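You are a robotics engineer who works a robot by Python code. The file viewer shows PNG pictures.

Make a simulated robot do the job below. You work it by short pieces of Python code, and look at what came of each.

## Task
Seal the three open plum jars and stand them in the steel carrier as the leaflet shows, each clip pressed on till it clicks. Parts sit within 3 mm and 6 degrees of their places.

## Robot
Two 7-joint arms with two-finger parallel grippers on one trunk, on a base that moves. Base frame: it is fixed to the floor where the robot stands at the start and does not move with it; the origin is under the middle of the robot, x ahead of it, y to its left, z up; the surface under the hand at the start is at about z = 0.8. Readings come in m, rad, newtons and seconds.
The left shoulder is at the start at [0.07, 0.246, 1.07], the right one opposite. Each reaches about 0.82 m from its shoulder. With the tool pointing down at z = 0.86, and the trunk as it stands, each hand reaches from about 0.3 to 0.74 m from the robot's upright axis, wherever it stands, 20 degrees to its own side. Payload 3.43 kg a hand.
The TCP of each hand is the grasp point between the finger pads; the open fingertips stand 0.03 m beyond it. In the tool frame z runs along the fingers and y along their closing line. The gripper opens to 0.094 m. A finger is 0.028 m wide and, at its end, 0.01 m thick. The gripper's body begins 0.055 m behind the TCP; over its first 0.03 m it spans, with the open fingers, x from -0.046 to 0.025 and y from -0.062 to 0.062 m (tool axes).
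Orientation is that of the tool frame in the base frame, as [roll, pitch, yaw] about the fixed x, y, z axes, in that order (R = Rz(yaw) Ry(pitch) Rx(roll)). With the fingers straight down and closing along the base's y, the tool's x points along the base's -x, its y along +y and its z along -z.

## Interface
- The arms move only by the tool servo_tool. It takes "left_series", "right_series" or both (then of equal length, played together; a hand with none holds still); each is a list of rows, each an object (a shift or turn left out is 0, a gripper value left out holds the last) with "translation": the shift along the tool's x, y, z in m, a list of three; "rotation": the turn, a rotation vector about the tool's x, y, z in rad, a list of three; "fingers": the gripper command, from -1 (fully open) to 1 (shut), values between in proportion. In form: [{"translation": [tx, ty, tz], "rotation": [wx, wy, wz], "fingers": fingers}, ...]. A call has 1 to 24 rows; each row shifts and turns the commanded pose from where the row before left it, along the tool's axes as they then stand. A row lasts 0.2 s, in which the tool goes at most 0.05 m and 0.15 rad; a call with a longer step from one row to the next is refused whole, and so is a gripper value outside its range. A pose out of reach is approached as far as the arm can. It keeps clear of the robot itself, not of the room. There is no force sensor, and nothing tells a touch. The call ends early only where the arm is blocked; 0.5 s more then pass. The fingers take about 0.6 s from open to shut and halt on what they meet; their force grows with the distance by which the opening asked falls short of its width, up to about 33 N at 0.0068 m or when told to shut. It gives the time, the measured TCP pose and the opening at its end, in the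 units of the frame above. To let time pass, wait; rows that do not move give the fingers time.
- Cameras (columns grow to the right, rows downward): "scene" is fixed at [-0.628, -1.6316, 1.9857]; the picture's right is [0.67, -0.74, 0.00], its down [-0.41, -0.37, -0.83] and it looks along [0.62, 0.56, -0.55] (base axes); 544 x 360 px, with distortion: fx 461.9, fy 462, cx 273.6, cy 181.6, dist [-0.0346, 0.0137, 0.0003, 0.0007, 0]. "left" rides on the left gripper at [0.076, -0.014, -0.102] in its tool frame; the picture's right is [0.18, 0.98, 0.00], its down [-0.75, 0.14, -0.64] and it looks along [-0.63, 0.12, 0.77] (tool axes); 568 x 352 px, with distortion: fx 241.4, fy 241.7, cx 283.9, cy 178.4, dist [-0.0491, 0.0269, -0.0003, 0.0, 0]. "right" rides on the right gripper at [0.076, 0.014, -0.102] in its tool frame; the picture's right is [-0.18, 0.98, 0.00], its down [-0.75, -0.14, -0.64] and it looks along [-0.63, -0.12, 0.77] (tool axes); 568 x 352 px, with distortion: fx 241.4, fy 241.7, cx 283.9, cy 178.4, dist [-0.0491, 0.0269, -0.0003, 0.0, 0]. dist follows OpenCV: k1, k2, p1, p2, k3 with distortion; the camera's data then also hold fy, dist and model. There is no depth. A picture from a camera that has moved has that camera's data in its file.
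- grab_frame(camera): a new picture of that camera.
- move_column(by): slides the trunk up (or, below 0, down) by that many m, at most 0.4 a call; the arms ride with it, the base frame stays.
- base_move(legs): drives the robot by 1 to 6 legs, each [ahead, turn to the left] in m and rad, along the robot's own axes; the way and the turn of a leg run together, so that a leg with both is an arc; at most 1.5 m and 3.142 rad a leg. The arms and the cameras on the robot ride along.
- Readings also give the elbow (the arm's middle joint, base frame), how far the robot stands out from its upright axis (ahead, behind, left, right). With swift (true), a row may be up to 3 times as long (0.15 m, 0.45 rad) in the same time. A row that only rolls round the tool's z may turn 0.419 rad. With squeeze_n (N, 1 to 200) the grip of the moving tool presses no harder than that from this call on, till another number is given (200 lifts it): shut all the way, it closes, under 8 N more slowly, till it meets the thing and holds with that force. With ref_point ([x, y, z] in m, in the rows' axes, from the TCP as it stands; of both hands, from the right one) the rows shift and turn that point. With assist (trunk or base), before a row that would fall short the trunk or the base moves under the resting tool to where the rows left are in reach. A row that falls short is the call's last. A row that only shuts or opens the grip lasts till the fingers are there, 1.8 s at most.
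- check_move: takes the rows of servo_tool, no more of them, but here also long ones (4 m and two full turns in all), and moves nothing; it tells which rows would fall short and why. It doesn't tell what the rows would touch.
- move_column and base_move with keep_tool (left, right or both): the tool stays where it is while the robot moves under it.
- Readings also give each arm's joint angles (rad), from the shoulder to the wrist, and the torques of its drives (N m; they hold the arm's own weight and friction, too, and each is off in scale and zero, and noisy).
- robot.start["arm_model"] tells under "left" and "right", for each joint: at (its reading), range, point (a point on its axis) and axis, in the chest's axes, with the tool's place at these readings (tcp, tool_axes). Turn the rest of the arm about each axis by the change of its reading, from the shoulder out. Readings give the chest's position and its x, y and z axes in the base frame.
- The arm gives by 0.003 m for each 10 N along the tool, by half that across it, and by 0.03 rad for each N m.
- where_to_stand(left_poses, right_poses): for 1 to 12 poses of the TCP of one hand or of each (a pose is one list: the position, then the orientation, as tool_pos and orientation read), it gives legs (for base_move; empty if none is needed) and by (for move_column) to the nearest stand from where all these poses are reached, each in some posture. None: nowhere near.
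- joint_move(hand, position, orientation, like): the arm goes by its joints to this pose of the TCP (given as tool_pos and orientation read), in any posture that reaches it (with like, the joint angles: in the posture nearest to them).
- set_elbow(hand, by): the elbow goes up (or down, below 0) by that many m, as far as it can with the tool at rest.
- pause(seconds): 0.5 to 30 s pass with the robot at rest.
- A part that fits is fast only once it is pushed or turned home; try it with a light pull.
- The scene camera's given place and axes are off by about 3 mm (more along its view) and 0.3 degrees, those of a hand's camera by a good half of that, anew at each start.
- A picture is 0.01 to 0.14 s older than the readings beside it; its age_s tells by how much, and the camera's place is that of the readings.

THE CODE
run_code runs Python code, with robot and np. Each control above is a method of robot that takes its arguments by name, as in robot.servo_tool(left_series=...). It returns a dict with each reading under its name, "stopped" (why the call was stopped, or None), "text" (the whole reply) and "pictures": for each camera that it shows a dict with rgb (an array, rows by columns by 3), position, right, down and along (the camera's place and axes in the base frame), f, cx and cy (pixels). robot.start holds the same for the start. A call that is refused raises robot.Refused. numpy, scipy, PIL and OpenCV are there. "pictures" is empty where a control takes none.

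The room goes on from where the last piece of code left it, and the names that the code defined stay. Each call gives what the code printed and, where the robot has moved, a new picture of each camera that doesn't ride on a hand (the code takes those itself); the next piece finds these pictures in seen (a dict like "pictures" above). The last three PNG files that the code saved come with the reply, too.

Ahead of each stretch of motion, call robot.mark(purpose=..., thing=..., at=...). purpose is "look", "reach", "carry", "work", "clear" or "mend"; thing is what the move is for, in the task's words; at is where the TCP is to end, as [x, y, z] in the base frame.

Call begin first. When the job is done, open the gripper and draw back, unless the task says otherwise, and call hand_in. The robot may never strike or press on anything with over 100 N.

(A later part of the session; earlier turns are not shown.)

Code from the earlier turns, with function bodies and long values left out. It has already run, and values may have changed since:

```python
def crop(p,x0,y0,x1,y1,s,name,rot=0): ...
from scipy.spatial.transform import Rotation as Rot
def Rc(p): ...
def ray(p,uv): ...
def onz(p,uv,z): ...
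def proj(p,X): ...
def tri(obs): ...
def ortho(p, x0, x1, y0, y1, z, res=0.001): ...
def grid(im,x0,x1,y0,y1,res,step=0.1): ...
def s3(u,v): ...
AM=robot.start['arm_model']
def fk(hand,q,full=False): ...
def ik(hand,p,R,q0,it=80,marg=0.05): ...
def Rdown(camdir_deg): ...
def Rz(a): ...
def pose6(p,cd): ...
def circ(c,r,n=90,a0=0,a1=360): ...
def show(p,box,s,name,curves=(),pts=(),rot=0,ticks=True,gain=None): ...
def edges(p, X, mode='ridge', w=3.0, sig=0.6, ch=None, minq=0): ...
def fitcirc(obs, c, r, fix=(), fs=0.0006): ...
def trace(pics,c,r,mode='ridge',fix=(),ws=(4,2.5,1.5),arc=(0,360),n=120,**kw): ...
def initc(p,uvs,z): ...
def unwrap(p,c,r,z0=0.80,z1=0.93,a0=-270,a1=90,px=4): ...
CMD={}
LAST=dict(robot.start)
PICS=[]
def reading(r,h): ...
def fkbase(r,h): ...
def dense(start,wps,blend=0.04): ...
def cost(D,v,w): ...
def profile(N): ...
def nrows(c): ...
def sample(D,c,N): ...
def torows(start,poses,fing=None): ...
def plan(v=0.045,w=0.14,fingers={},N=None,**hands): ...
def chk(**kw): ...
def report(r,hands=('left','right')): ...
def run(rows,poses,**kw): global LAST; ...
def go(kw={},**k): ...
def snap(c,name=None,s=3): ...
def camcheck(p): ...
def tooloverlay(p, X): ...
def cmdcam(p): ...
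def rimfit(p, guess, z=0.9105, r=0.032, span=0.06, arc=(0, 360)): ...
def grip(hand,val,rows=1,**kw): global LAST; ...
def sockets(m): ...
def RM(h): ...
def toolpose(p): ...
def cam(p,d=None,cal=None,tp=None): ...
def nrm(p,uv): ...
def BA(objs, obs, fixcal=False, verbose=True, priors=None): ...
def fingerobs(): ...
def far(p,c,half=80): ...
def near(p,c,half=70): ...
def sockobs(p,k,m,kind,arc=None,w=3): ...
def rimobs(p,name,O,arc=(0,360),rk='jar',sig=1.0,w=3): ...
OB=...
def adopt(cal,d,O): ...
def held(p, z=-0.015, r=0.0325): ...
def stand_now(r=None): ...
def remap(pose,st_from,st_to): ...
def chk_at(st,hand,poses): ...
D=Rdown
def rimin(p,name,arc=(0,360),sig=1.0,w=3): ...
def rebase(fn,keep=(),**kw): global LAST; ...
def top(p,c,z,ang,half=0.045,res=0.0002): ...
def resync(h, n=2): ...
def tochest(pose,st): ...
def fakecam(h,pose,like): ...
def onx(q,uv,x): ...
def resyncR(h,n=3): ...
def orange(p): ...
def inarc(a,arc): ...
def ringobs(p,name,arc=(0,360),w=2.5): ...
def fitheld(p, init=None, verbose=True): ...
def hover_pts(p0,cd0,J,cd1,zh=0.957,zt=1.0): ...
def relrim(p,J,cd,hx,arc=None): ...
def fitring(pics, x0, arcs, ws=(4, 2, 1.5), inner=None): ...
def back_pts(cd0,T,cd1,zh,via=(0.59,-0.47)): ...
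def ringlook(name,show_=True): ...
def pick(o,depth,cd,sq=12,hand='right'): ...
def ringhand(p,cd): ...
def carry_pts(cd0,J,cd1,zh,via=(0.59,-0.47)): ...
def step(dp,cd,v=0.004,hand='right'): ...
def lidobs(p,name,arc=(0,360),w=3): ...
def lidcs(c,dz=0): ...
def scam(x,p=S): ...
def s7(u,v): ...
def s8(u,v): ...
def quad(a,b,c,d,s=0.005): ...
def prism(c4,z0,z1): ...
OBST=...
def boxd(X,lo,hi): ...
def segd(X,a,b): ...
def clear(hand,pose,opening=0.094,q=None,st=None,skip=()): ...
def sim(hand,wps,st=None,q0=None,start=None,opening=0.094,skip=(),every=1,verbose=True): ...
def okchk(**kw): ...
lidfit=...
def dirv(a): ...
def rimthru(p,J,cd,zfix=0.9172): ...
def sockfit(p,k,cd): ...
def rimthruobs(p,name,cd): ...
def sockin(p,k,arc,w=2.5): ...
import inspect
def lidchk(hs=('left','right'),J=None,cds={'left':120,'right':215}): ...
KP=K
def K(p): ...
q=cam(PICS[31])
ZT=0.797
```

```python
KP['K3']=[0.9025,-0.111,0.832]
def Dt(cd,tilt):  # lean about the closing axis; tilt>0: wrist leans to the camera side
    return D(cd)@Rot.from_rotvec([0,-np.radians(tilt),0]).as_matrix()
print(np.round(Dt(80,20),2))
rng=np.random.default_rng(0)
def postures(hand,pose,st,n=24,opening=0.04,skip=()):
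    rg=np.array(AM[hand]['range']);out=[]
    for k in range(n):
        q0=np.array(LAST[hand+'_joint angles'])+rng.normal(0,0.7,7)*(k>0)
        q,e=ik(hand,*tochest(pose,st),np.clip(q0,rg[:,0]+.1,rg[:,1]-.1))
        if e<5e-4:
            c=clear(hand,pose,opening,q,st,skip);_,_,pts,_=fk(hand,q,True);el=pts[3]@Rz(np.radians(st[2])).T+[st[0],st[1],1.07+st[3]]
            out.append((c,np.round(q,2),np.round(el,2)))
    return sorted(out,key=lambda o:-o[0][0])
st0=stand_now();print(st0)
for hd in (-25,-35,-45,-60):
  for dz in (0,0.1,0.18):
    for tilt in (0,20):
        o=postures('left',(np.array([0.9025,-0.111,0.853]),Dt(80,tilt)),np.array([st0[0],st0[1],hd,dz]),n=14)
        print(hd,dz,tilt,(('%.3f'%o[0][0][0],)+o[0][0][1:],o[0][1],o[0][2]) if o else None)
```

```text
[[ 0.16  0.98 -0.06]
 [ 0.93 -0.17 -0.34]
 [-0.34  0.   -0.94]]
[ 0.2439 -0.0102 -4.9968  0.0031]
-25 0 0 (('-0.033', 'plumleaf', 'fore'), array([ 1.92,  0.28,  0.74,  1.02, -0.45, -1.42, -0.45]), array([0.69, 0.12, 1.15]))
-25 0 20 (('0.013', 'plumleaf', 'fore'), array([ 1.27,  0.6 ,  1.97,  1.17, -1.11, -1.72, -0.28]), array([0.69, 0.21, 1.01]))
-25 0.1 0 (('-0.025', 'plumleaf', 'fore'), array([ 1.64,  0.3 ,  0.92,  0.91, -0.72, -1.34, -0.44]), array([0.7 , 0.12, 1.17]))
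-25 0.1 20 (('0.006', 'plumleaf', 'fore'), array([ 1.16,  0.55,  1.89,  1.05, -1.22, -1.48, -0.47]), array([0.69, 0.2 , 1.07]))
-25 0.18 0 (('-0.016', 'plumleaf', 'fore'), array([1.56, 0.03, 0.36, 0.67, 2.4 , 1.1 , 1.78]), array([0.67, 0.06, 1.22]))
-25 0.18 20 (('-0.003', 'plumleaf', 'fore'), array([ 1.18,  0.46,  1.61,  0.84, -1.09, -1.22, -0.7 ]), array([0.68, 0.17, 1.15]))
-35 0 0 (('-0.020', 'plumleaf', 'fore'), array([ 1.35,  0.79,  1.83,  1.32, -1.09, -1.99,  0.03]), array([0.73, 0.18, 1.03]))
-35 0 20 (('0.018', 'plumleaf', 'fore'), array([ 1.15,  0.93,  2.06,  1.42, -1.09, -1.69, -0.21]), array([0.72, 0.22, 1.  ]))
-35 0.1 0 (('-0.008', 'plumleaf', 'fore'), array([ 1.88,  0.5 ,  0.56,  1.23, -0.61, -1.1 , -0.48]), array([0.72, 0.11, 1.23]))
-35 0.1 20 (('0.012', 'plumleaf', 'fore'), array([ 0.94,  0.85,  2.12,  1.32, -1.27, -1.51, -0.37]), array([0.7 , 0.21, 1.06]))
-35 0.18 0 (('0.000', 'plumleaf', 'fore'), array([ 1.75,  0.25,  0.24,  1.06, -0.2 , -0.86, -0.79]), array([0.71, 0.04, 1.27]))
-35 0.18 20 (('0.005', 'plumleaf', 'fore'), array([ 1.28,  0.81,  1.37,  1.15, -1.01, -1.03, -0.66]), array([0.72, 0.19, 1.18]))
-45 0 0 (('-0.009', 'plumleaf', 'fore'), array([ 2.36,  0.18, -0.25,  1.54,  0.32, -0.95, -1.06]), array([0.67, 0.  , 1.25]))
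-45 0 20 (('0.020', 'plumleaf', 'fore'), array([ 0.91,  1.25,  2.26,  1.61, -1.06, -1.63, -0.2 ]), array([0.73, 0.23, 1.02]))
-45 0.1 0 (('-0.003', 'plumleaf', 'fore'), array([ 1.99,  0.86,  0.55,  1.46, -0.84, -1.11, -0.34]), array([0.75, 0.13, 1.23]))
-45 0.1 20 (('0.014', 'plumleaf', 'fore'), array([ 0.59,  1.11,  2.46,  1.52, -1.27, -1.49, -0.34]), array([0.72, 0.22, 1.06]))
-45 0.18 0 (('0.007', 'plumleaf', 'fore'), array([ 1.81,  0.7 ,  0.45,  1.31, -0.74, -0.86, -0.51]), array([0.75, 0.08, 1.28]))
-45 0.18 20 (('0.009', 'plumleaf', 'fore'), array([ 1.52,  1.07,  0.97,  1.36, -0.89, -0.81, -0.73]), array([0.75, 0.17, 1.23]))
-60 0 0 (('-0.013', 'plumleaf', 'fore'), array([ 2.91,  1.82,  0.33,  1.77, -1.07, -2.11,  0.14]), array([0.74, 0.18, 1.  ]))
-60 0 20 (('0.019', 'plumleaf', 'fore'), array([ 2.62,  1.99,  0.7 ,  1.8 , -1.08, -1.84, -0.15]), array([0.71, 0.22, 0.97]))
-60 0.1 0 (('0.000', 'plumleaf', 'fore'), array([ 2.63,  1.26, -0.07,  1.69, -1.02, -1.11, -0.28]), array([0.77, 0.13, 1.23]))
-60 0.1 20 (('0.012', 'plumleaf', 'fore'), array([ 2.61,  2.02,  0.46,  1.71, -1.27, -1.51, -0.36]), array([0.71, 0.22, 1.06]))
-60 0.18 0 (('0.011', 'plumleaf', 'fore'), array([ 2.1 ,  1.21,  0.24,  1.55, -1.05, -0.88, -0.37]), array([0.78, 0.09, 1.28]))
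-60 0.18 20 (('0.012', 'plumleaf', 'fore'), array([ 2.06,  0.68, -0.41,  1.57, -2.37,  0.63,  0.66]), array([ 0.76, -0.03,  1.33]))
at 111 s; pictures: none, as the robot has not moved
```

```python
for hd in (-20,-30,-40):
    for tilt in (-25,-35,-45):
        R_=Dt(260,tilt);tip=np.array([0.9025,-0.111,0.828]);P=tip-0.022*R_[:,2]
        o=postures('left',(P,R_),np.array([st0[0],st0[1],hd,0]),n=16)
        print(hd,tilt)
        for k in sorted(set([0,len(o)//3,2*len(o)//3])):
            if k<len(o):print('   ','%.3f'%o[k][0][0],o[k][0][1:],o[k][1],o[k][2])
show(cam(PICS[33]),(0,0,568,352),2,'a.png',rot=180)
show(cam(PICS[30]),(0,0,568,352),2,'b.png',rot=180)
```

```text
-20 -25
    0.028 ('plumleaf', 'fore') [ 1.51  0.51  1.51  1.04 -0.81 -1.42  2.6 ] [0.68 0.22 1.05]
    0.019 ('plumleaf', 'fore') [ 1.86  0.38  0.82  1.04 -0.24 -1.14  2.3 ] [0.68 0.19 1.13]
    0.013 ('plumleaf', 'fore') [ 1.94  0.28  0.58  1.04  0.03 -1.09  2.15] [0.67 0.16 1.15]
-20 -35
    0.043 ('rollers', 'body') [ 1.82  0.47  0.85  1.08 -0.12 -1.06  2.12] [0.68 0.21 1.12]
    0.043 ('rollers', 'body') [ 1.9   0.38  0.64  1.08  0.12 -1.03  1.99] [0.68 0.19 1.14]
    0.042 ('plumleaf', 'fore') [ 1.94  0.32  0.52  1.08  0.29 -1.03  1.91] [0.67 0.18 1.15]
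-20 -45
    0.039 ('rollers', 'body') [ 1.76  0.53  0.9   1.08  0.03 -1.03  1.93] [0.68 0.23 1.1 ]
    0.039 ('rollers', 'body') [ 1.81  0.5   0.79  1.08  0.15 -1.02  1.87] [0.68 0.22 1.11]
    0.039 ('rollers', 'body') [ 1.66  0.59  1.09  1.08 -0.17 -1.07  2.04] [0.68 0.24 1.08]
-30 -25
    0.028 ('plumleaf', 'fore') [ 1.86  0.79  0.97  1.33 -0.58 -1.13  2.49] [0.71 0.22 1.12]
    0.022 ('plumleaf', 'fore') [ 2.04  0.65  0.62  1.33 -0.28 -1.    2.28] [0.7  0.2  1.16]
    0.020 ('plumleaf', 'fore') [ 2.07  0.61  0.56  1.33 -0.21 -0.98  2.23] [0.7  0.19 1.17]
-30 -35
    0.043 ('rollers', 'body') [ 1.95  0.79  0.76  1.35 -0.27 -0.96  2.16] [0.71 0.23 1.13]
    0.043 ('rollers', 'body') [ 1.85  0.85  0.94  1.35 -0.42 -1.02  2.27] [0.71 0.24 1.11]
    0.043 ('rollers', 'body') [ 1.87  0.84  0.91  1.35 -0.4  -1.01  2.25] [0.71 0.24 1.11]
-30 -45
    0.039 ('rollers', 'body') [ 1.89  0.86  0.8   1.34 -0.08 -0.92  1.94] [0.7  0.25 1.11]
    0.039 ('rollers', 'body') [ 1.96  0.81  0.67  1.34  0.05 -0.91  1.85] [0.7  0.24 1.13]
    0.039 ('rollers', 'body') [ 1.99  0.78  0.61  1.34  0.13 -0.9   1.8 ] [0.7  0.23 1.14]
-40 -25
    0.037 ('plumleaf', 'fore') [ 0.9   1.11  2.31  1.54 -1.08 -1.62  2.86] [0.71 0.24 0.99]
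    0.032 ('plumleaf', 'fore') [ 1.97  1.13  0.91  1.54 -0.73 -1.14  2.58] [0.73 0.24 1.11]
    0.026 ('plumleaf', 'fore') [ 2.25  0.97  0.47  1.54 -0.47 -0.97  2.37] [0.72 0.21 1.16]
-40 -35
    0.043 ('rollers', 'body') [ 2.11  1.15  0.67  1.55 -0.48 -0.96  2.28] [0.72 0.25 1.12]
    0.043 ('rollers', 'body') [ 2.29  1.    0.36  1.55 -0.21 -0.86  2.07] [0.72 0.22 1.16]
    0.043 ('rollers', 'body') [ 2.24  1.06  0.47  1.55 -0.32 -0.89  2.15] [0.72 0.23 1.14]
-40 -45
    0.039 ('rollers', 'body') [ 2.06  1.21  0.69  1.53 -0.29 -0.9   2.03] [0.71 0.26 1.11]
    0.039 ('rollers', 'body') [ 0.84  1.27  2.2   1.53 -0.77 -1.19  2.41] [0.7  0.28 1.01]
    0.039 ('rollers', 'body') [ 2.29  1.02  0.29  1.53  0.11 -0.83  1.74] [0.72 0.23 1.15]
at 111 s; pictures: a.png, b.png
```

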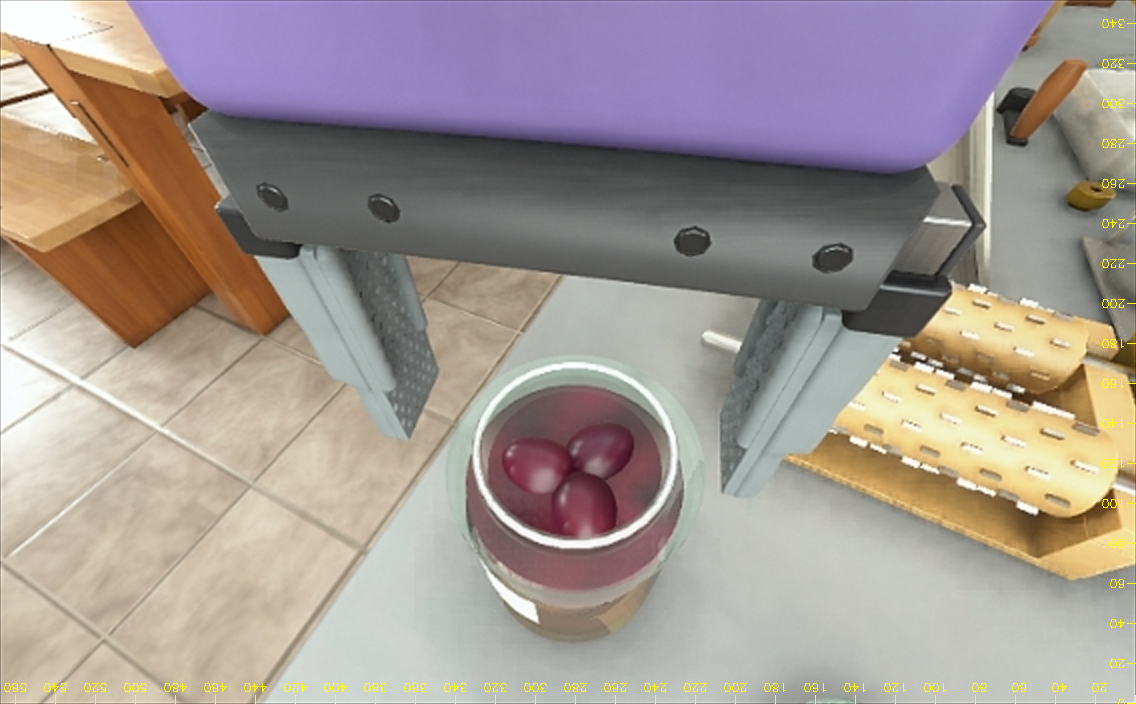

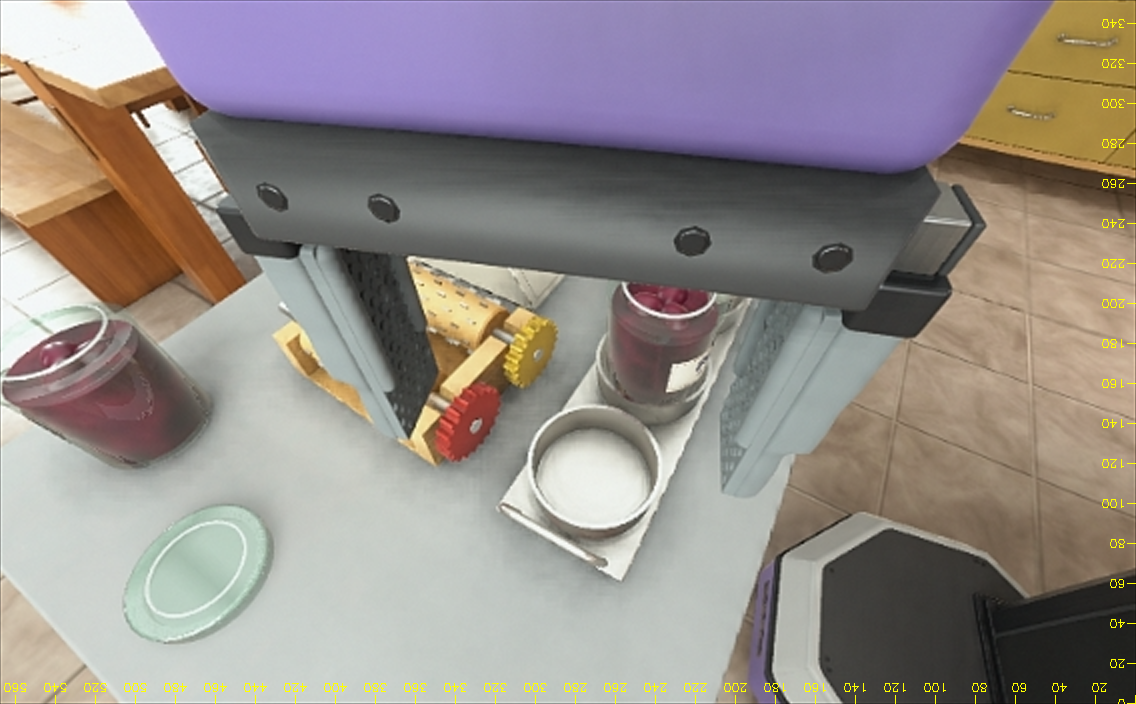

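```python
robot.mark(purpose='clear',thing='glass lids',at=[0.576,0.145,0.985])
r=go(left=[(CMD['left'][0]+[0,0,0.0045],D(120))],right=[(CMD['right'][0]+[0,0,0.0055],D(215))],v=0.006)
r=grip(['left','right'],-1)
r=go(left=[(CMD['left'][0]+[0,0,0.035],D(120))],right=[(CMD['right'][0]+[0,0,0.035],D(215))],v=0.02)
def lidchk2(h,J,cd,name=None):
    p=snap(h);L,o=lidfit(p,J,0.9255);n=rimthru(p,J,cd);print(h,'neck-lid',np.round((n-L)*1e3,1))
    show(cam(p),(200,30,370,180),6,name or h+'.png',curves=[circ(L,0.0298,24),circ(n,0.0325,24)]);return p,L,n
a=lidchk2('left',OB['JL'],120);b=lidchk2('right',OB['JR'],215)
```

```text
left t 111.6 pos [0.5771 0.1436 0.9466] err mm [ 0.8 -1.   1.1] fk [-0.7 -0.5  1. ] rot [ 0.    -0.001 -0.002] open 0.0867 q [2.328, 1.103, 1.072, 2.484, -0.689, -1.737, 0.845]
right t 111.6 pos [ 0.5426 -0.0649  0.9464] err mm [0.6 0.3 0.9] fk [0.6 0.1 2.2] rot [0.004 0.001 0.002] open 0.0861 q [1.466, 0.468, 1.859, 2.255, -0.661, -2.283, 1.915]
left t 112.1 pos [0.5774 0.1436 0.9466] err mm [ 1.1 -1.   1.1] fk [-0.7 -0.7  1.3] rot [ 0.    -0.001 -0.002] open 0.0939 q [2.328, 1.103, 1.072, 2.484, -0.689, -1.735, 0.845]
right t 112.1 pos [ 0.5429 -0.0649  0.9466] err mm [0.9 0.3 1.1] fk [0.9 0.2 1.9] rot [0.004 0.001 0.002] open 0.094 q [1.466, 0.468, 1.857, 2.253, -0.661, -2.281, 1.913]
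left t 113.5 pos [0.5767 0.1441 0.98  ] err mm [ 0.4 -0.5 -0.5] fk [-0.3  0.1  0.8] rot [ 0.    -0.001 -0.002] open 0.0939 q [2.405, 1.096, 1.121, 2.445, -0.536, -1.819, 0.857]
right t 113.5 pos [ 0.5437 -0.0648  0.9824] err mm [1.7 0.4 1.9] fk [1.5 1.4 2.8] rot [0.004 0.001 0.002] open 0.094 q [1.574, 0.459, 1.892, 2.218, -0.531, -2.297, 1.925]
pic 77 left
left lid [0.5761 0.1456 0.9255 0.0298] 0.09 lid-tool mm [ -0.    0.5 -54.8] in tool [ 0.4  0.2 54.8]
left rim free z [0.5751 0.147  0.9237] 0.27 fixed z [0.5763 0.1458]
left neck-lid [-0.4  0.9 -5. ]
pic 78 right
right lid [ 0.5424 -0.0642  0.9251  0.0298] 0.11 lid-tool mm [ -0.9  -0.3 -56.7] in tool [ 0.9  0.1 56.7]
right rim free z [ 0.5418 -0.0647  0.9165] 0.09 fixed z [ 0.5415 -0.0648]
right neck-lid [-0.8 -0.6 -8.3]
at 113 s; pictures: scene, left.png, right.png
```

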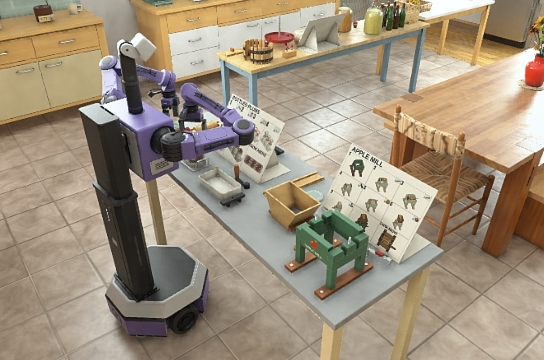

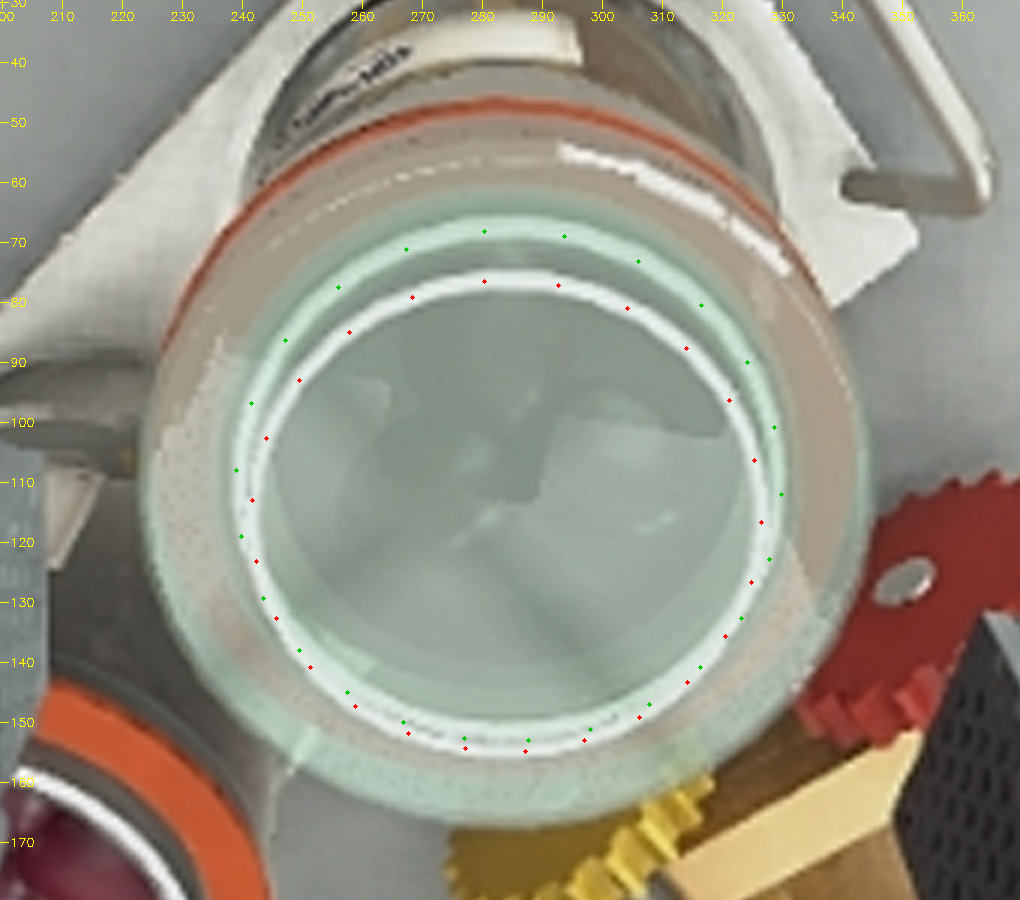

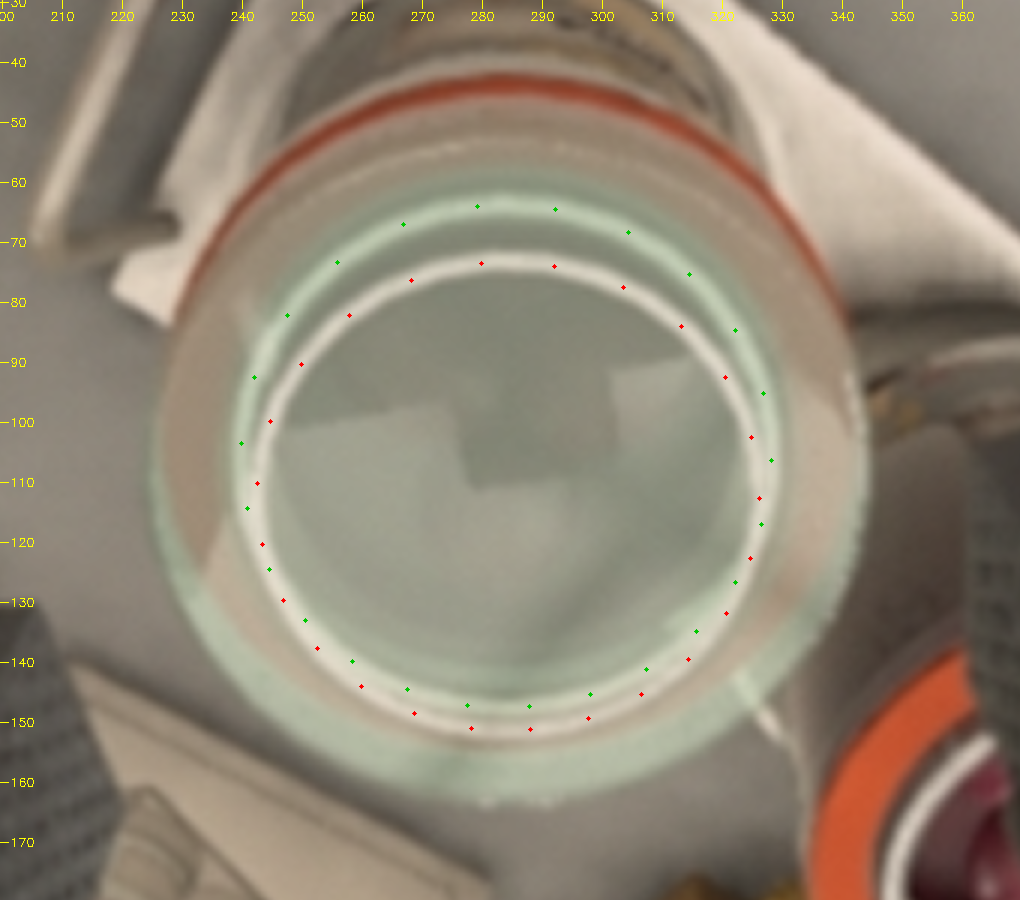

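```python
OBST['jars']=np.vstack([circ([*J,z],0.0445,60) for J in (OB['JL'],OB['JM'],OB['JR']) for z in (0.90,0.915,0.927)]+[circ([*J,0.927],r_,30) for J in (OB['JL'],OB['JM'],OB['JR']) for r_ in (0.01,0.025)])
stA=np.array([st0[0],st0[1],-28,0]);stN=stand_now()
pre=(np.array([0.921,0.0,0.965]),Dt(260,-32))
preN=remap(pre,stA,stN);print(preN[0])
WL=[([0.585,0.16,1.03],D(130),0.03),([0.72,0.27,1.03],Dt(215,-10),0.05),preN]
qL,_,_=sim('left',WL,skip=('jars',))
for hd in (-5,-12,-20,-28):
    s_=np.array([st0[0],st0[1],hd,0]);print(hd,clear('left',remap(preN,stN,s_),0.05,qL,s_))
R3=Dt(260,-32);G3=np.array([0.9025,-0.111,0.828])-0.022*R3[:,2]
sim('left',[(G3+[0.004,0.02,0.05],R3,0.02),(G3,R3)],st=stA,q0=qL,start=pre,opening=0.04)
l2=OB['l2']
WR=[([0.545,-0.10,1.005],D(208),0.02),([0.555,-0.28,1.005],D(170),0.05),([0.59,-0.47,1.0],D(130),0.05),([0.685,-0.645,0.965],D(99),0.04),([*l2,0.90],D(97),0.02),([*l2,0.864],D(97))]
sim('right',WR,skip=('jars',))
okchk(left=WL,right=WR)
```

```text
[0.8648 0.2638 0.9682]
min clear 0.087 ('rollers', 'tip', array([0.578, 0.147, 0.988])) ik err 0.0002 q end [ 2.27  0.91  0.67  1.35 -0.18 -1.34  2.3 ]
-5 (np.float64(0.09390627881438897), 'rollers', 'tip')
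-12 (np.float64(0.05524491755005674), 'rollers', 'tip')
-20 (np.float64(0.053561030762811684), 'rollers', 'tip')
-28 (np.float64(0.06633470716746717), 'plumleaf', 'body')
min clear 0.043 ('plumleaf', 'fore', array([ 0.905, -0.1  ,  0.847])) ik err 0.0002 q end [ 1.96  0.68  0.73  1.3  -0.23 -0.98  2.18]
min clear 0.027 ('hopper', 'tip', array([ 0.685, -0.642,  0.956])) ik err 0.0001 q end [ 1.37  1.23  1.8   1.01 -1.03 -1.92  1.76]
23 rows: every row is in reach
at 113 s; pictures: scene
```

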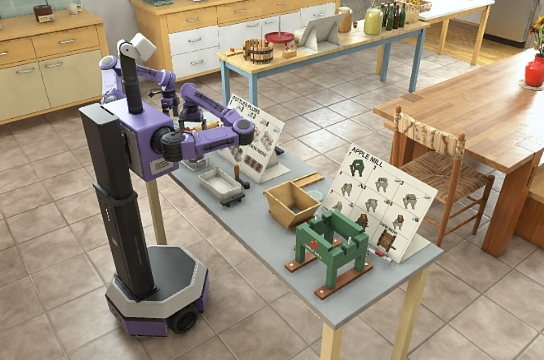

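```python
WR=[([0.545,-0.10,1.005],D(208),0.02),([0.555,-0.28,1.005],D(170),0.05),([0.59,-0.47,1.005],D(130),0.05),([0.695,-0.652,0.975],D(99),0.04),([*l2,0.90],D(97),0.02),([*l2,0.864],D(97))]
sim('right',WR,skip=('jars',))
robot.mark(purpose='reach',thing='third glass lid',at=[float(l2[0]),float(l2[1]),0.8325])
r=go(left=WL,right=WR,fingers={'left':(0.0,0.3)})
pr=snap('right','r.png',2);pl=snap('left','l.png',2)
L,o=lidfit(pr,l2,0.8103)
```

```text
min clear 0.034 ('hopper', 'body', array([ 0.704, -0.664,  0.864])) ik err 0.0001 q end [ 1.36  1.23  1.82  1.01 -1.04 -1.92  1.76]
left t 118.6 pos [0.8642 0.2627 0.9683] err mm [-0.6 -1.1  0.1] fk [ 0.3 -0.   1.2] rot [ 0.     0.001 -0.001] open 0.0468 q [2.279, 0.899, 0.66, 1.339, -0.169, -1.354, 2.299]
right t 118.6 pos [ 0.7024 -0.6641  0.8632] err mm [-1.2 -0.3 -0.8] fk [-0.9  1.   0.9] rot [ 0.003  0.001 -0.005] open 0.094 q [1.395, 1.234, 1.778, 1.023, -1.019, -1.918, 1.768]
pic 79 right
pic 80 left
right lid [ 0.7031 -0.6631  0.811   0.0298] 0.07 lid-tool mm [  0.7  -0.1 -52.9] in tool [-0.3  0.7 52.9]
at 119 s; pictures: scene, r.png, l.png
```

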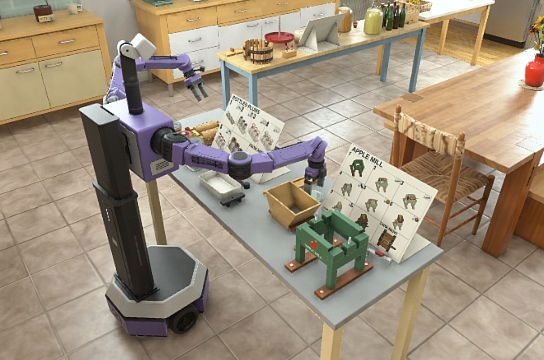

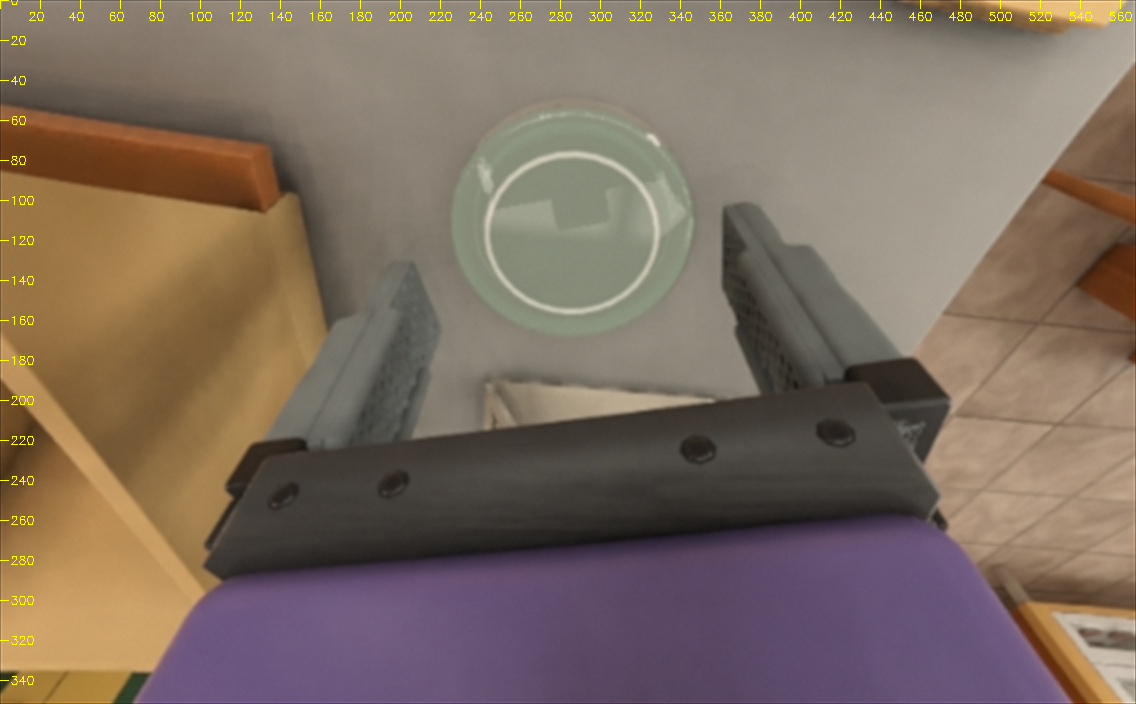

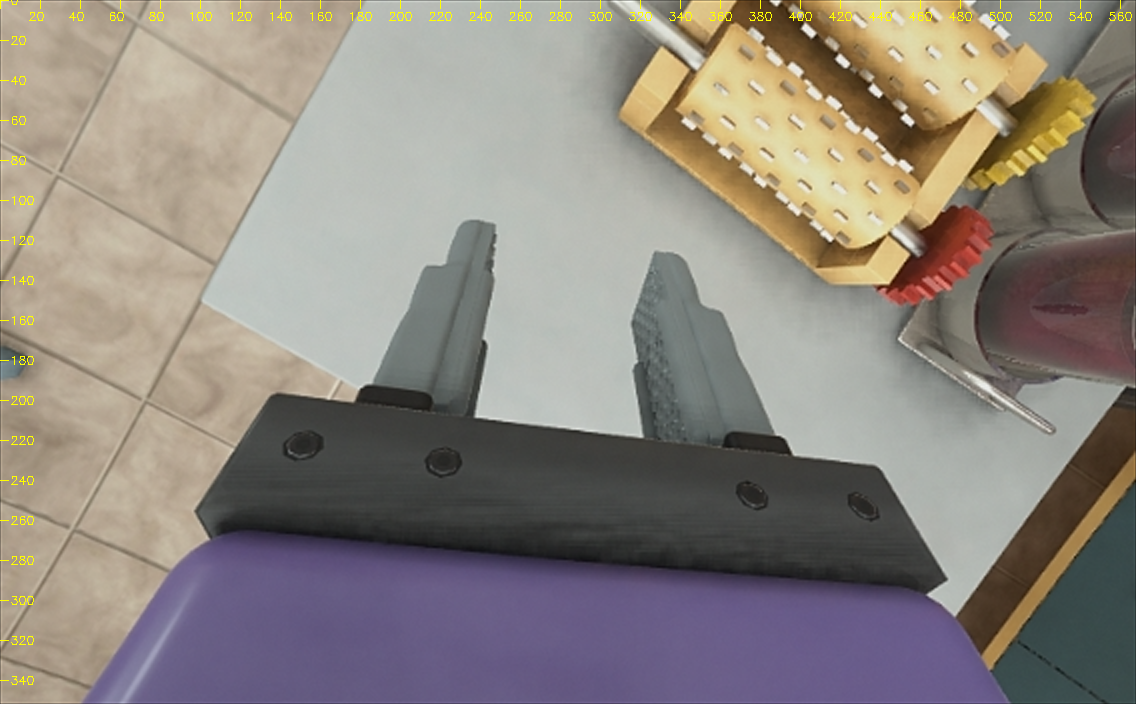

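```python
r=pick(o,0.0220,97,sq=20)
pr=snap('right','r.png',2);t=cam(pr)['tool'][0];L,o=lidfit(pr,t[:2],t[2]-0.022)
WB=[([l2[0],l2[1],0.90],D(97),0.02),([0.695,-0.652,0.98],D(99),0.04),([0.59,-0.47,1.01],D(130),0.05),([0.555,-0.28,1.01],D(165),0.05),([0.555,-0.02,1.01],D(200),0.04),([*OB['JM'],0.985],D(205),0.015),([*OB['JM'],0.959],D(205))]
sim('right',WB,opening=0.087,skip=('jars',));print(clear('right',WB[-1],0.094))
for cd in (171,190,205,220):print(cd,clear('right',(np.array([*OB['JM'],0.9465]),D(cd)),0.094,skip=()))
```

```text
right t 119.8 pos [ 0.7032 -0.6639  0.834 ] err mm [-1.1 -0.1  0.9] fk [-1.   0.9  1.9] rot [ 0.003 -0.    -0.005] open 0.094 q [1.351, 1.223, 1.747, 1.005, -1.042, -1.819, 1.714]
right t 120.3 pos [ 0.7031 -0.664   0.8338] err mm [-1.2 -0.2  0.7] fk [-0.9  1.1  1.3] rot [ 0.003 -0.    -0.005] open 0.0864 q [1.351, 1.222, 1.745, 1.004, -1.042, -1.817, 1.712]
pic 81 right
right lid [ 0.7031 -0.6631  0.8112  0.0298] 0.07 lid-tool mm [ -0.1   0.1 -22.6] in tool [ 0.  -0.1 22.6]
min clear 0.035 ('hopper', 'body', array([ 0.704, -0.664,  0.841])) ik err 0.0001 q end [ 1.59  0.1   1.78  1.91 -0.7  -2.21  2.08]
(np.float64(0.0026988763889991916), 'jars', 'tip')
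171 (np.float64(0.002560985703421448), 'jars', 'tip')
190 (np.float64(0.0025271081976502435), 'jars', 'tip')
205 (np.float64(0.0025067775655405744), 'jars', 'tip')
220 (np.float64(0.0025271081976502574), 'jars', 'tip')
at 120 s; pictures: scene, r.png
```

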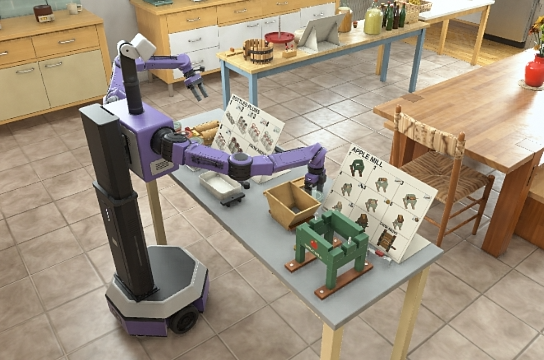

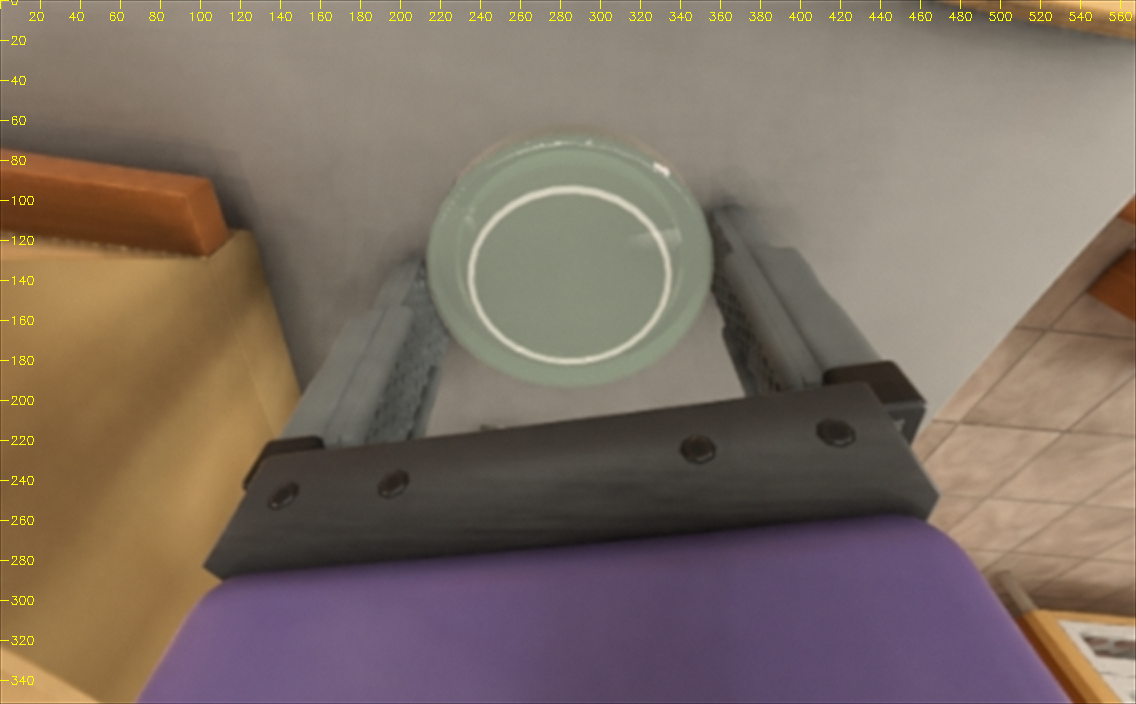

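```python
robot.mark(purpose='carry',thing='third glass lid',at=[*map(float,OB['JM']),0.947])
WB=[([l2[0],l2[1],0.90],D(97),0.02),([0.695,-0.652,0.985],D(99),0.04),([0.59,-0.47,1.015],D(130),0.05),([0.555,-0.28,1.015],D(168),0.05),([0.555,-0.02,1.01],D(210),0.04),([*OB['JM'],0.99],D(215),0.015),([*OB['JM'],0.958],D(215))]
if okchk(right=WB):
    r=go(right=WB)
    o_=lidchk(('right',),OB['JM'],{'right':215})
```

```text
23 rows: every row is in reach
right t 125.4 pos [0.5591 0.0429 0.9594] err mm [0.7 1.2 1.4] fk [0.  1.3 0.4] rot [ 0.003 -0.002 -0.008] open 0.0863 q [1.525, 0.079, 1.833, 1.906, -0.684, -2.306, 1.981]
pic 82 right
right lid [0.5589 0.0435 0.9365 0.0298] 0.07 lid-tool mm [ -0.    0.1 -22.2] in tool [ 0.   0.1 22.2]
right rim free z [0.5593 0.0427 0.9167] 0.09 fixed z [0.5591 0.0425]
right neck-lid [  0.3  -1.  -19.5]
at 125 s; pictures: scene, right.png
```

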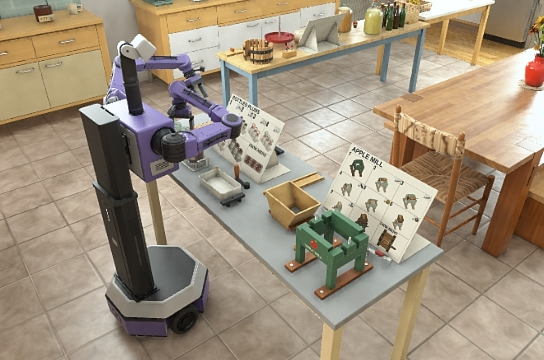

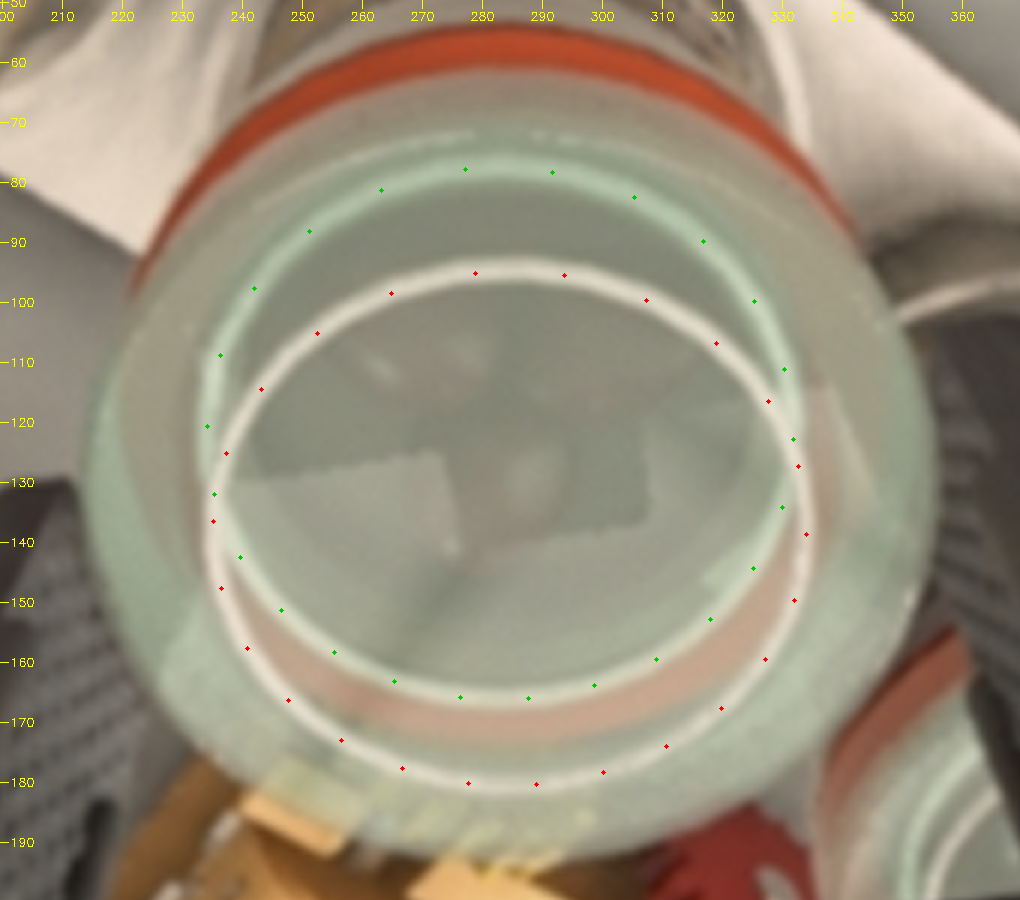

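```python
p0=CMD['right'][0]+[0.0001,-0.0013,0]
print(LAST['right_joint torques'])
r=go(right=[(p0+[0,0,-0.004],D(215),0.001),([p0[0],p0[1],0.9425],D(215))],v=0.0035)
print(LAST['right_joint torques'])
o_=lidchk(('right',),OB['JM'],{'right':215})
```

```text
[8.37, -1.07, 6.28, -0.1, -0.04, -0.07, -0.05]
right t 127.2 pos [0.5586 0.0411 0.9474] err mm [0.1 0.7 4.9] fk [1.  1.1 4.4] rot [ 0.004 -0.003 -0.008] open 0.0863 q [1.499, 0.089, 1.817, 1.918, -0.726, -2.29, 1.965]
[7.36, -0.34, 4.29, 0.2, 0.35, 0.22, -0.02]
pic 83 right
right lid [0.5593 0.042  0.9249 0.0298] 0.07 lid-tool mm [  0.1   0.1 -22.3] in tool [-0.1 -0.  22.3]
right rim free z [0.5586 0.0425 0.9165] 0.08 fixed z [0.5582 0.0424]
right neck-lid [-0.9  0.5 -8. ]
at 127 s; pictures: scene, right.png
```

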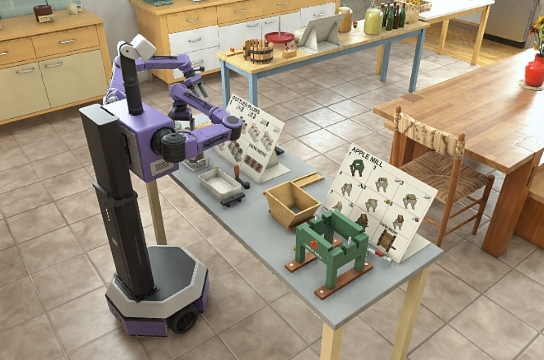

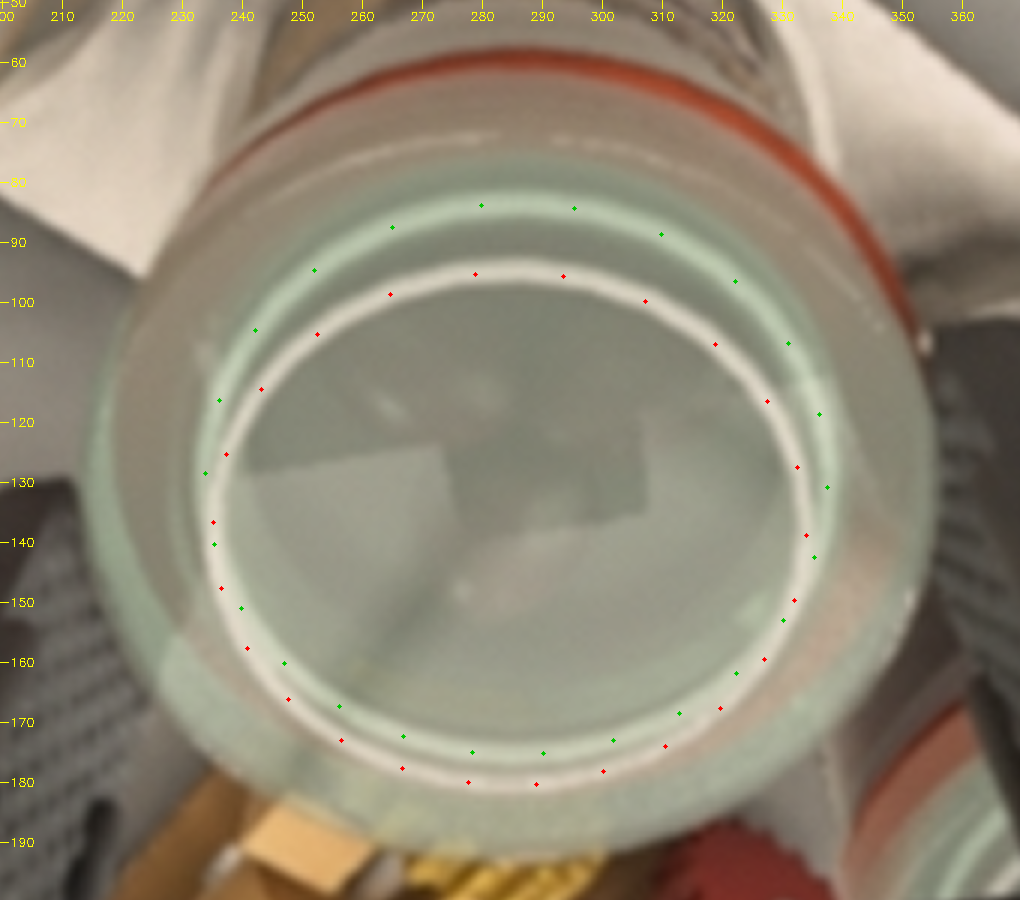

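```python
KP['K1']=[0.59,-0.91,0.832];KP['K2']=[0.552,-1.08,0.832]
def best(hand,pose,st,n=10,op=0.04,skip=()):
    o=postures(hand,pose,st,n=n,opening=op,skip=skip)
    return ('%.3f %s/%s q4=%.2f el=%s'%(o[0][0][0],o[0][0][1],o[0][0][2],o[0][1][3],o[0][2])) if o else None
for st in [(0.244,-0.30,10,0),(0.244,-0.34,10,0),(0.244,-0.34,20,0),(0.244,-0.38,20,0),(0.22,-0.34,20,0)]:
    st=np.array(st);print(st)
    for n in ('K1','K2'):print('  ',n,best('right',(np.array([*KP[n][:2],0.852]),D(80)),st),'| hover',best('right',(np.array([*KP[n][:2],0.93]),D(80)),st,n=4))
    for n in ('JR','JM'):print('  ',n,best('right',(np.array([*OB[n],0.96]),D(261)),st,skip=('jars',),n=4),'| hover',best('right',(np.array([*OB[n],1.01]),D(261)),st,skip=('jars',),n=4))
    print('   JL left',best('left',(np.array([*OB['JL'],0.96]),Dt(81,-32)),st,skip=('jars',),n=4),'|',best('left',(np.array([*OB['JL'],0.96]),Dt(261,-32)),st,skip=('jars',),n=4))
```

```text
[ 0.244 -0.3   10.     0.   ]
   K1 0.015 appleleaf/tip q4=1.75 el=[ 0.45 -0.71  1.28] | hover 0.052 mill/body q4=1.74 el=[ 0.45 -0.67  1.31]
   K2 0.020 millfeet/tip q4=0.93 el=[ 0.44 -0.79  1.17] | hover 0.046 mill/body q4=0.92 el=[ 0.44 -0.77  1.2 ]
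   JR 0.102 plumleaf/elbow q4=1.45 el=[ 0.61 -0.39  1.12] | hover 0.089 plumleaf/elbow q4=1.40 el=[ 0.6  -0.38  1.08]
   JM None | hover None
   JL left 0.084 rollers/tip q4=2.31 el=[0.28 0.24 1.13] | 0.084 rollers/tip q4=1.80 el=[0.26 0.24 1.09]
[ 0.244 -0.34  10.     0.   ]
   K1 0.015 appleleaf/tip q4=1.90 el=[ 0.45 -0.73  1.29] | hover 0.052 mill/body q4=1.89 el=[ 0.45 -0.68  1.32]
   K2 0.020 millfeet/tip q4=1.21 el=[ 0.45 -0.81  1.21] | hover 0.046 mill/body q4=1.20 el=[ 0.45 -0.79  1.24]
   JR None | hover None
   JM None | hover None
   JL left 0.084 rollers/tip q4=2.26 el=[ 0.37 -0.12  1.34] | 0.084 rollers/tip q4=1.67 el=[0.26 0.2  1.09]
[ 0.244 -0.34  20.     0.   ]
   K1 0.015 appleleaf/tip q4=1.90 el=[ 0.51 -0.7   1.29] | hover 0.052 mill/body q4=1.89 el=[ 0.5  -0.65  1.32]
   K2 0.020 millfeet/tip q4=1.15 el=[ 0.51 -0.78  1.2 ] | hover 0.046 mill/body q4=1.14 el=[ 0.51 -0.76  1.23]
   JR 0.090 plumleaf/elbow q4=1.44 el=[ 0.63 -0.39  1.14] | hover 0.085 plumleaf/elbow q4=1.38 el=[ 0.63 -0.38  1.12]
   JM None | hover None
   JL left 0.084 rollers/tip q4=2.10 el=[ 0.32 -0.02  1.34] | 0.084 rollers/tip q4=1.51 el=[0.26 0.19 1.16]
[ 0.244 -0.38  20.     0.   ]
   K1 0.015 appleleaf/tip q4=2.04 el=[ 0.52 -0.71  1.3 ] | hover 0.052 mill/body q4=2.03 el=[ 0.5  -0.67  1.33]
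   K2 0.020 millfeet/tip q4=1.39 el=[ 0.51 -0.8   1.23] | hover 0.046 mill/body q4=1.38 el=[ 0.51 -0.78  1.26]
   JR 0.116 plumleaf/elbow q4=1.21 el=[ 0.6  -0.4   1.14] | hover 0.132 hopper/upper q4=1.14 el=[ 0.59 -0.4   1.16]
   JM None | hover None
   JL left 0.084 rollers/tip q4=2.04 el=[ 0.32 -0.04  1.33] | 0.084 rollers/tip q4=1.36 el=[0.27 0.15 1.16]
[ 0.22 -0.34 20.    0.  ]
   K1 0.015 appleleaf/tip q4=1.85 el=[ 0.49 -0.7   1.29] | hover 0.052 mill/body q4=1.84 el=[ 0.48 -0.66  1.32]
   K2 0.020 millfeet/tip q4=1.10 el=[ 0.49 -0.79  1.19] | hover 0.046 mill/body q4=1.09 el=[ 0.49 -0.77  1.22]
   JR 0.149 plumleaf/elbow q4=1.39 el=[ 0.59 -0.4   1.19] | hover 0.124 plumleaf/elbow q4=1.34 el=[ 0.6  -0.39  1.16]
   JM None | hover None
   JL left 0.084 rollers/tip q4=2.02 el=[ 0.3  -0.01  1.33] | 0.084 rollers/tip q4=1.41 el=[0.26 0.18 1.16]
at 127 s; pictures: none, as the robot has not moved
```

```python
for st in [(0.244,-0.29,25,0),(0.244,-0.31,30,0),(0.244,-0.31,36,0),(0.244,-0.33,42,0),(0.244,-0.27,20,0)]:
    st=np.array(st);print(st)
    for n in ('K1','K2'):print('  ',n,best('right',(np.array([*KP[n][:2],0.852]),D(80)),st,skip=('millfeet','appleleaf')),'| hover',best('right',(np.array([*KP[n][:2],0.96]),D(80)),st,n=4))
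    for n in ('JR','JM'):print('  ',n,best('right',(np.array([*OB[n],0.955]),D(261)),st,skip=('jars',),n=8),'| hover',best('right',(np.array([*OB[n],1.02]),D(261)),st,skip=('jars',),n=8))
    print('   JL left',best('left',(np.array([*OB['JL'],0.96]),Dt(81,-32)),st,skip=('jars',),n=4),'|',best('left',(np.array([*OB['JL'],0.96]),Dt(261,-32)),st,skip=('jars',),n=4))
print(AM['right']['range'])
```

```text
[ 0.244 -0.29  25.     0.   ]
   K1 0.052 mill/body q4=1.67 el=[ 0.55 -0.66  1.26] | hover 0.059 mill/body q4=1.65 el=[ 0.53 -0.62  1.3 ]
   K2 0.046 mill/body q4=0.61 el=[ 0.52 -0.75  1.1 ] | hover 0.053 mill/body q4=0.53 el=[ 0.52 -0.75  1.13]
   JR 0.049 plumleaf/elbow q4=1.76 el=[ 0.67 -0.37  1.13] | hover 0.147 hopper/upper q4=1.69 el=[ 0.63 -0.39  1.24]
   JM 0.085 rollers/tip q4=1.19 el=[ 0.58 -0.29  1.21] | hover 0.128 rollers/tip q4=1.10 el=[ 0.6  -0.29  1.17]
   JL left 0.084 rollers/tip q4=2.08 el=[0.31 0.01 1.34] | 0.084 rollers/tip q4=1.58 el=[0.26 0.23 1.18]
[ 0.244 -0.31  30.     0.   ]
   K1 0.052 mill/body q4=1.72 el=[ 0.58 -0.65  1.26] | hover 0.059 mill/body q4=1.69 el=[ 0.55 -0.61  1.3 ]
   K2 0.046 mill/body q4=0.72 el=[ 0.56 -0.75  1.09] | hover 0.050 mill/fore q4=0.66 el=[ 0.45 -0.78  1.04]
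   JR 0.131 plumleaf/elbow q4=1.76 el=[ 0.65 -0.37  1.22] | hover 0.139 hopper/upper q4=1.69 el=[ 0.64 -0.39  1.25]
   JM 0.085 rollers/tip q4=1.19 el=[ 0.63 -0.28  1.11] | hover 0.111 plumleaf/elbow q4=1.10 el=[ 0.62 -0.28  1.13]
   JL left 0.084 rollers/tip q4=1.97 el=[0.3  0.02 1.33] | 0.084 rollers/tip q4=1.41 el=[0.26 0.2  1.18]
[ 0.244 -0.31  36.     0.   ]
   K1 0.052 mill/body q4=1.66 el=[ 0.61 -0.64  1.24] | hover 0.059 mill/body q4=1.63 el=[ 0.59 -0.6   1.28]
   K2 0.039 mill/fore q4=0.45 el=[ 0.48 -0.76  1.09] | hover 0.053 mill/body q4=0.30 el=[ 0.51 -0.75  1.1 ]
   JR 0.103 plumleaf/elbow q4=1.87 el=[ 0.68 -0.37  1.21] | hover 0.144 hopper/upper q4=1.80 el=[ 0.64 -0.38  1.27]
   JM 0.077 plumleaf/elbow q4=1.33 el=[ 0.66 -0.28  1.13] | hover 0.096 plumleaf/elbow q4=1.25 el=[ 0.65 -0.28  1.15]
   JL left 0.084 rollers/tip q4=1.85 el=[0.29 0.01 1.32] | 0.084 rollers/tip q4=1.26 el=[0.27 0.18 1.17]
[ 0.244 -0.33  42.     0.   ]
   K1 0.052 mill/body q4=1.67 el=[ 0.68 -0.62  1.19] | hover None
   K2 0.045 mill/fore q4=0.46 el=[ 0.49 -0.75  1.1 ] | hover 0.053 mill/body q4=0.32 el=[ 0.52 -0.75  1.11]
   JR 0.005 plumleaf/elbow q4=1.89 el=[ 0.72 -0.35  1.11] | hover 0.142 hopper/upper q4=1.82 el=[ 0.67 -0.37  1.25]
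   JM 0.085 rollers/tip q4=1.36 el=[ 0.65 -0.28  1.19] | hover 0.100 plumleaf/elbow q4=1.28 el=[ 0.66 -0.28  1.17]
   JL left 0.084 rollers/tip q4=1.71 el=[0.28 0.   1.3 ] | 0.084 rollers/tip q4=0.99 el=[0.28 0.14 1.16]
[ 0.244 -0.27  20.     0.   ]
   K1 0.052 mill/body q4=1.61 el=[ 0.52 -0.66  1.26] | hover 0.059 mill/body q4=1.58 el=[ 0.5  -0.62  1.3 ]
   K2 0.037 mill/fore q4=0.40 el=[ 0.49 -0.75  1.08] | hover None
   JR 0.075 plumleaf/elbow q4=1.77 el=[ 0.66 -0.38  1.15] | hover 0.157 hopper/upper q4=1.69 el=[ 0.6  -0.39  1.26]
   JM 0.085 rollers/tip q4=1.20 el=[ 0.59 -0.29  1.17] | hover 0.128 rollers/tip q4=1.11 el=[ 0.59 -0.29  1.17]
   JL left 0.084 rollers/tip q4=2.18 el=[0.31 0.04 1.34] | 0.084 rollers/tip q4=1.73 el=[0.26 0.26 1.17]
[[-1.15192, 2.96706], [-0.40143, 2.56563], [-2.56563, 2.56563], [0.03491, 2.51327], [-2.86234, 2.86234], [-2.86234, 2.86234], [-3.00197, 3.00197]]
at 127 s; pictures: none, as the robot has not moved
```

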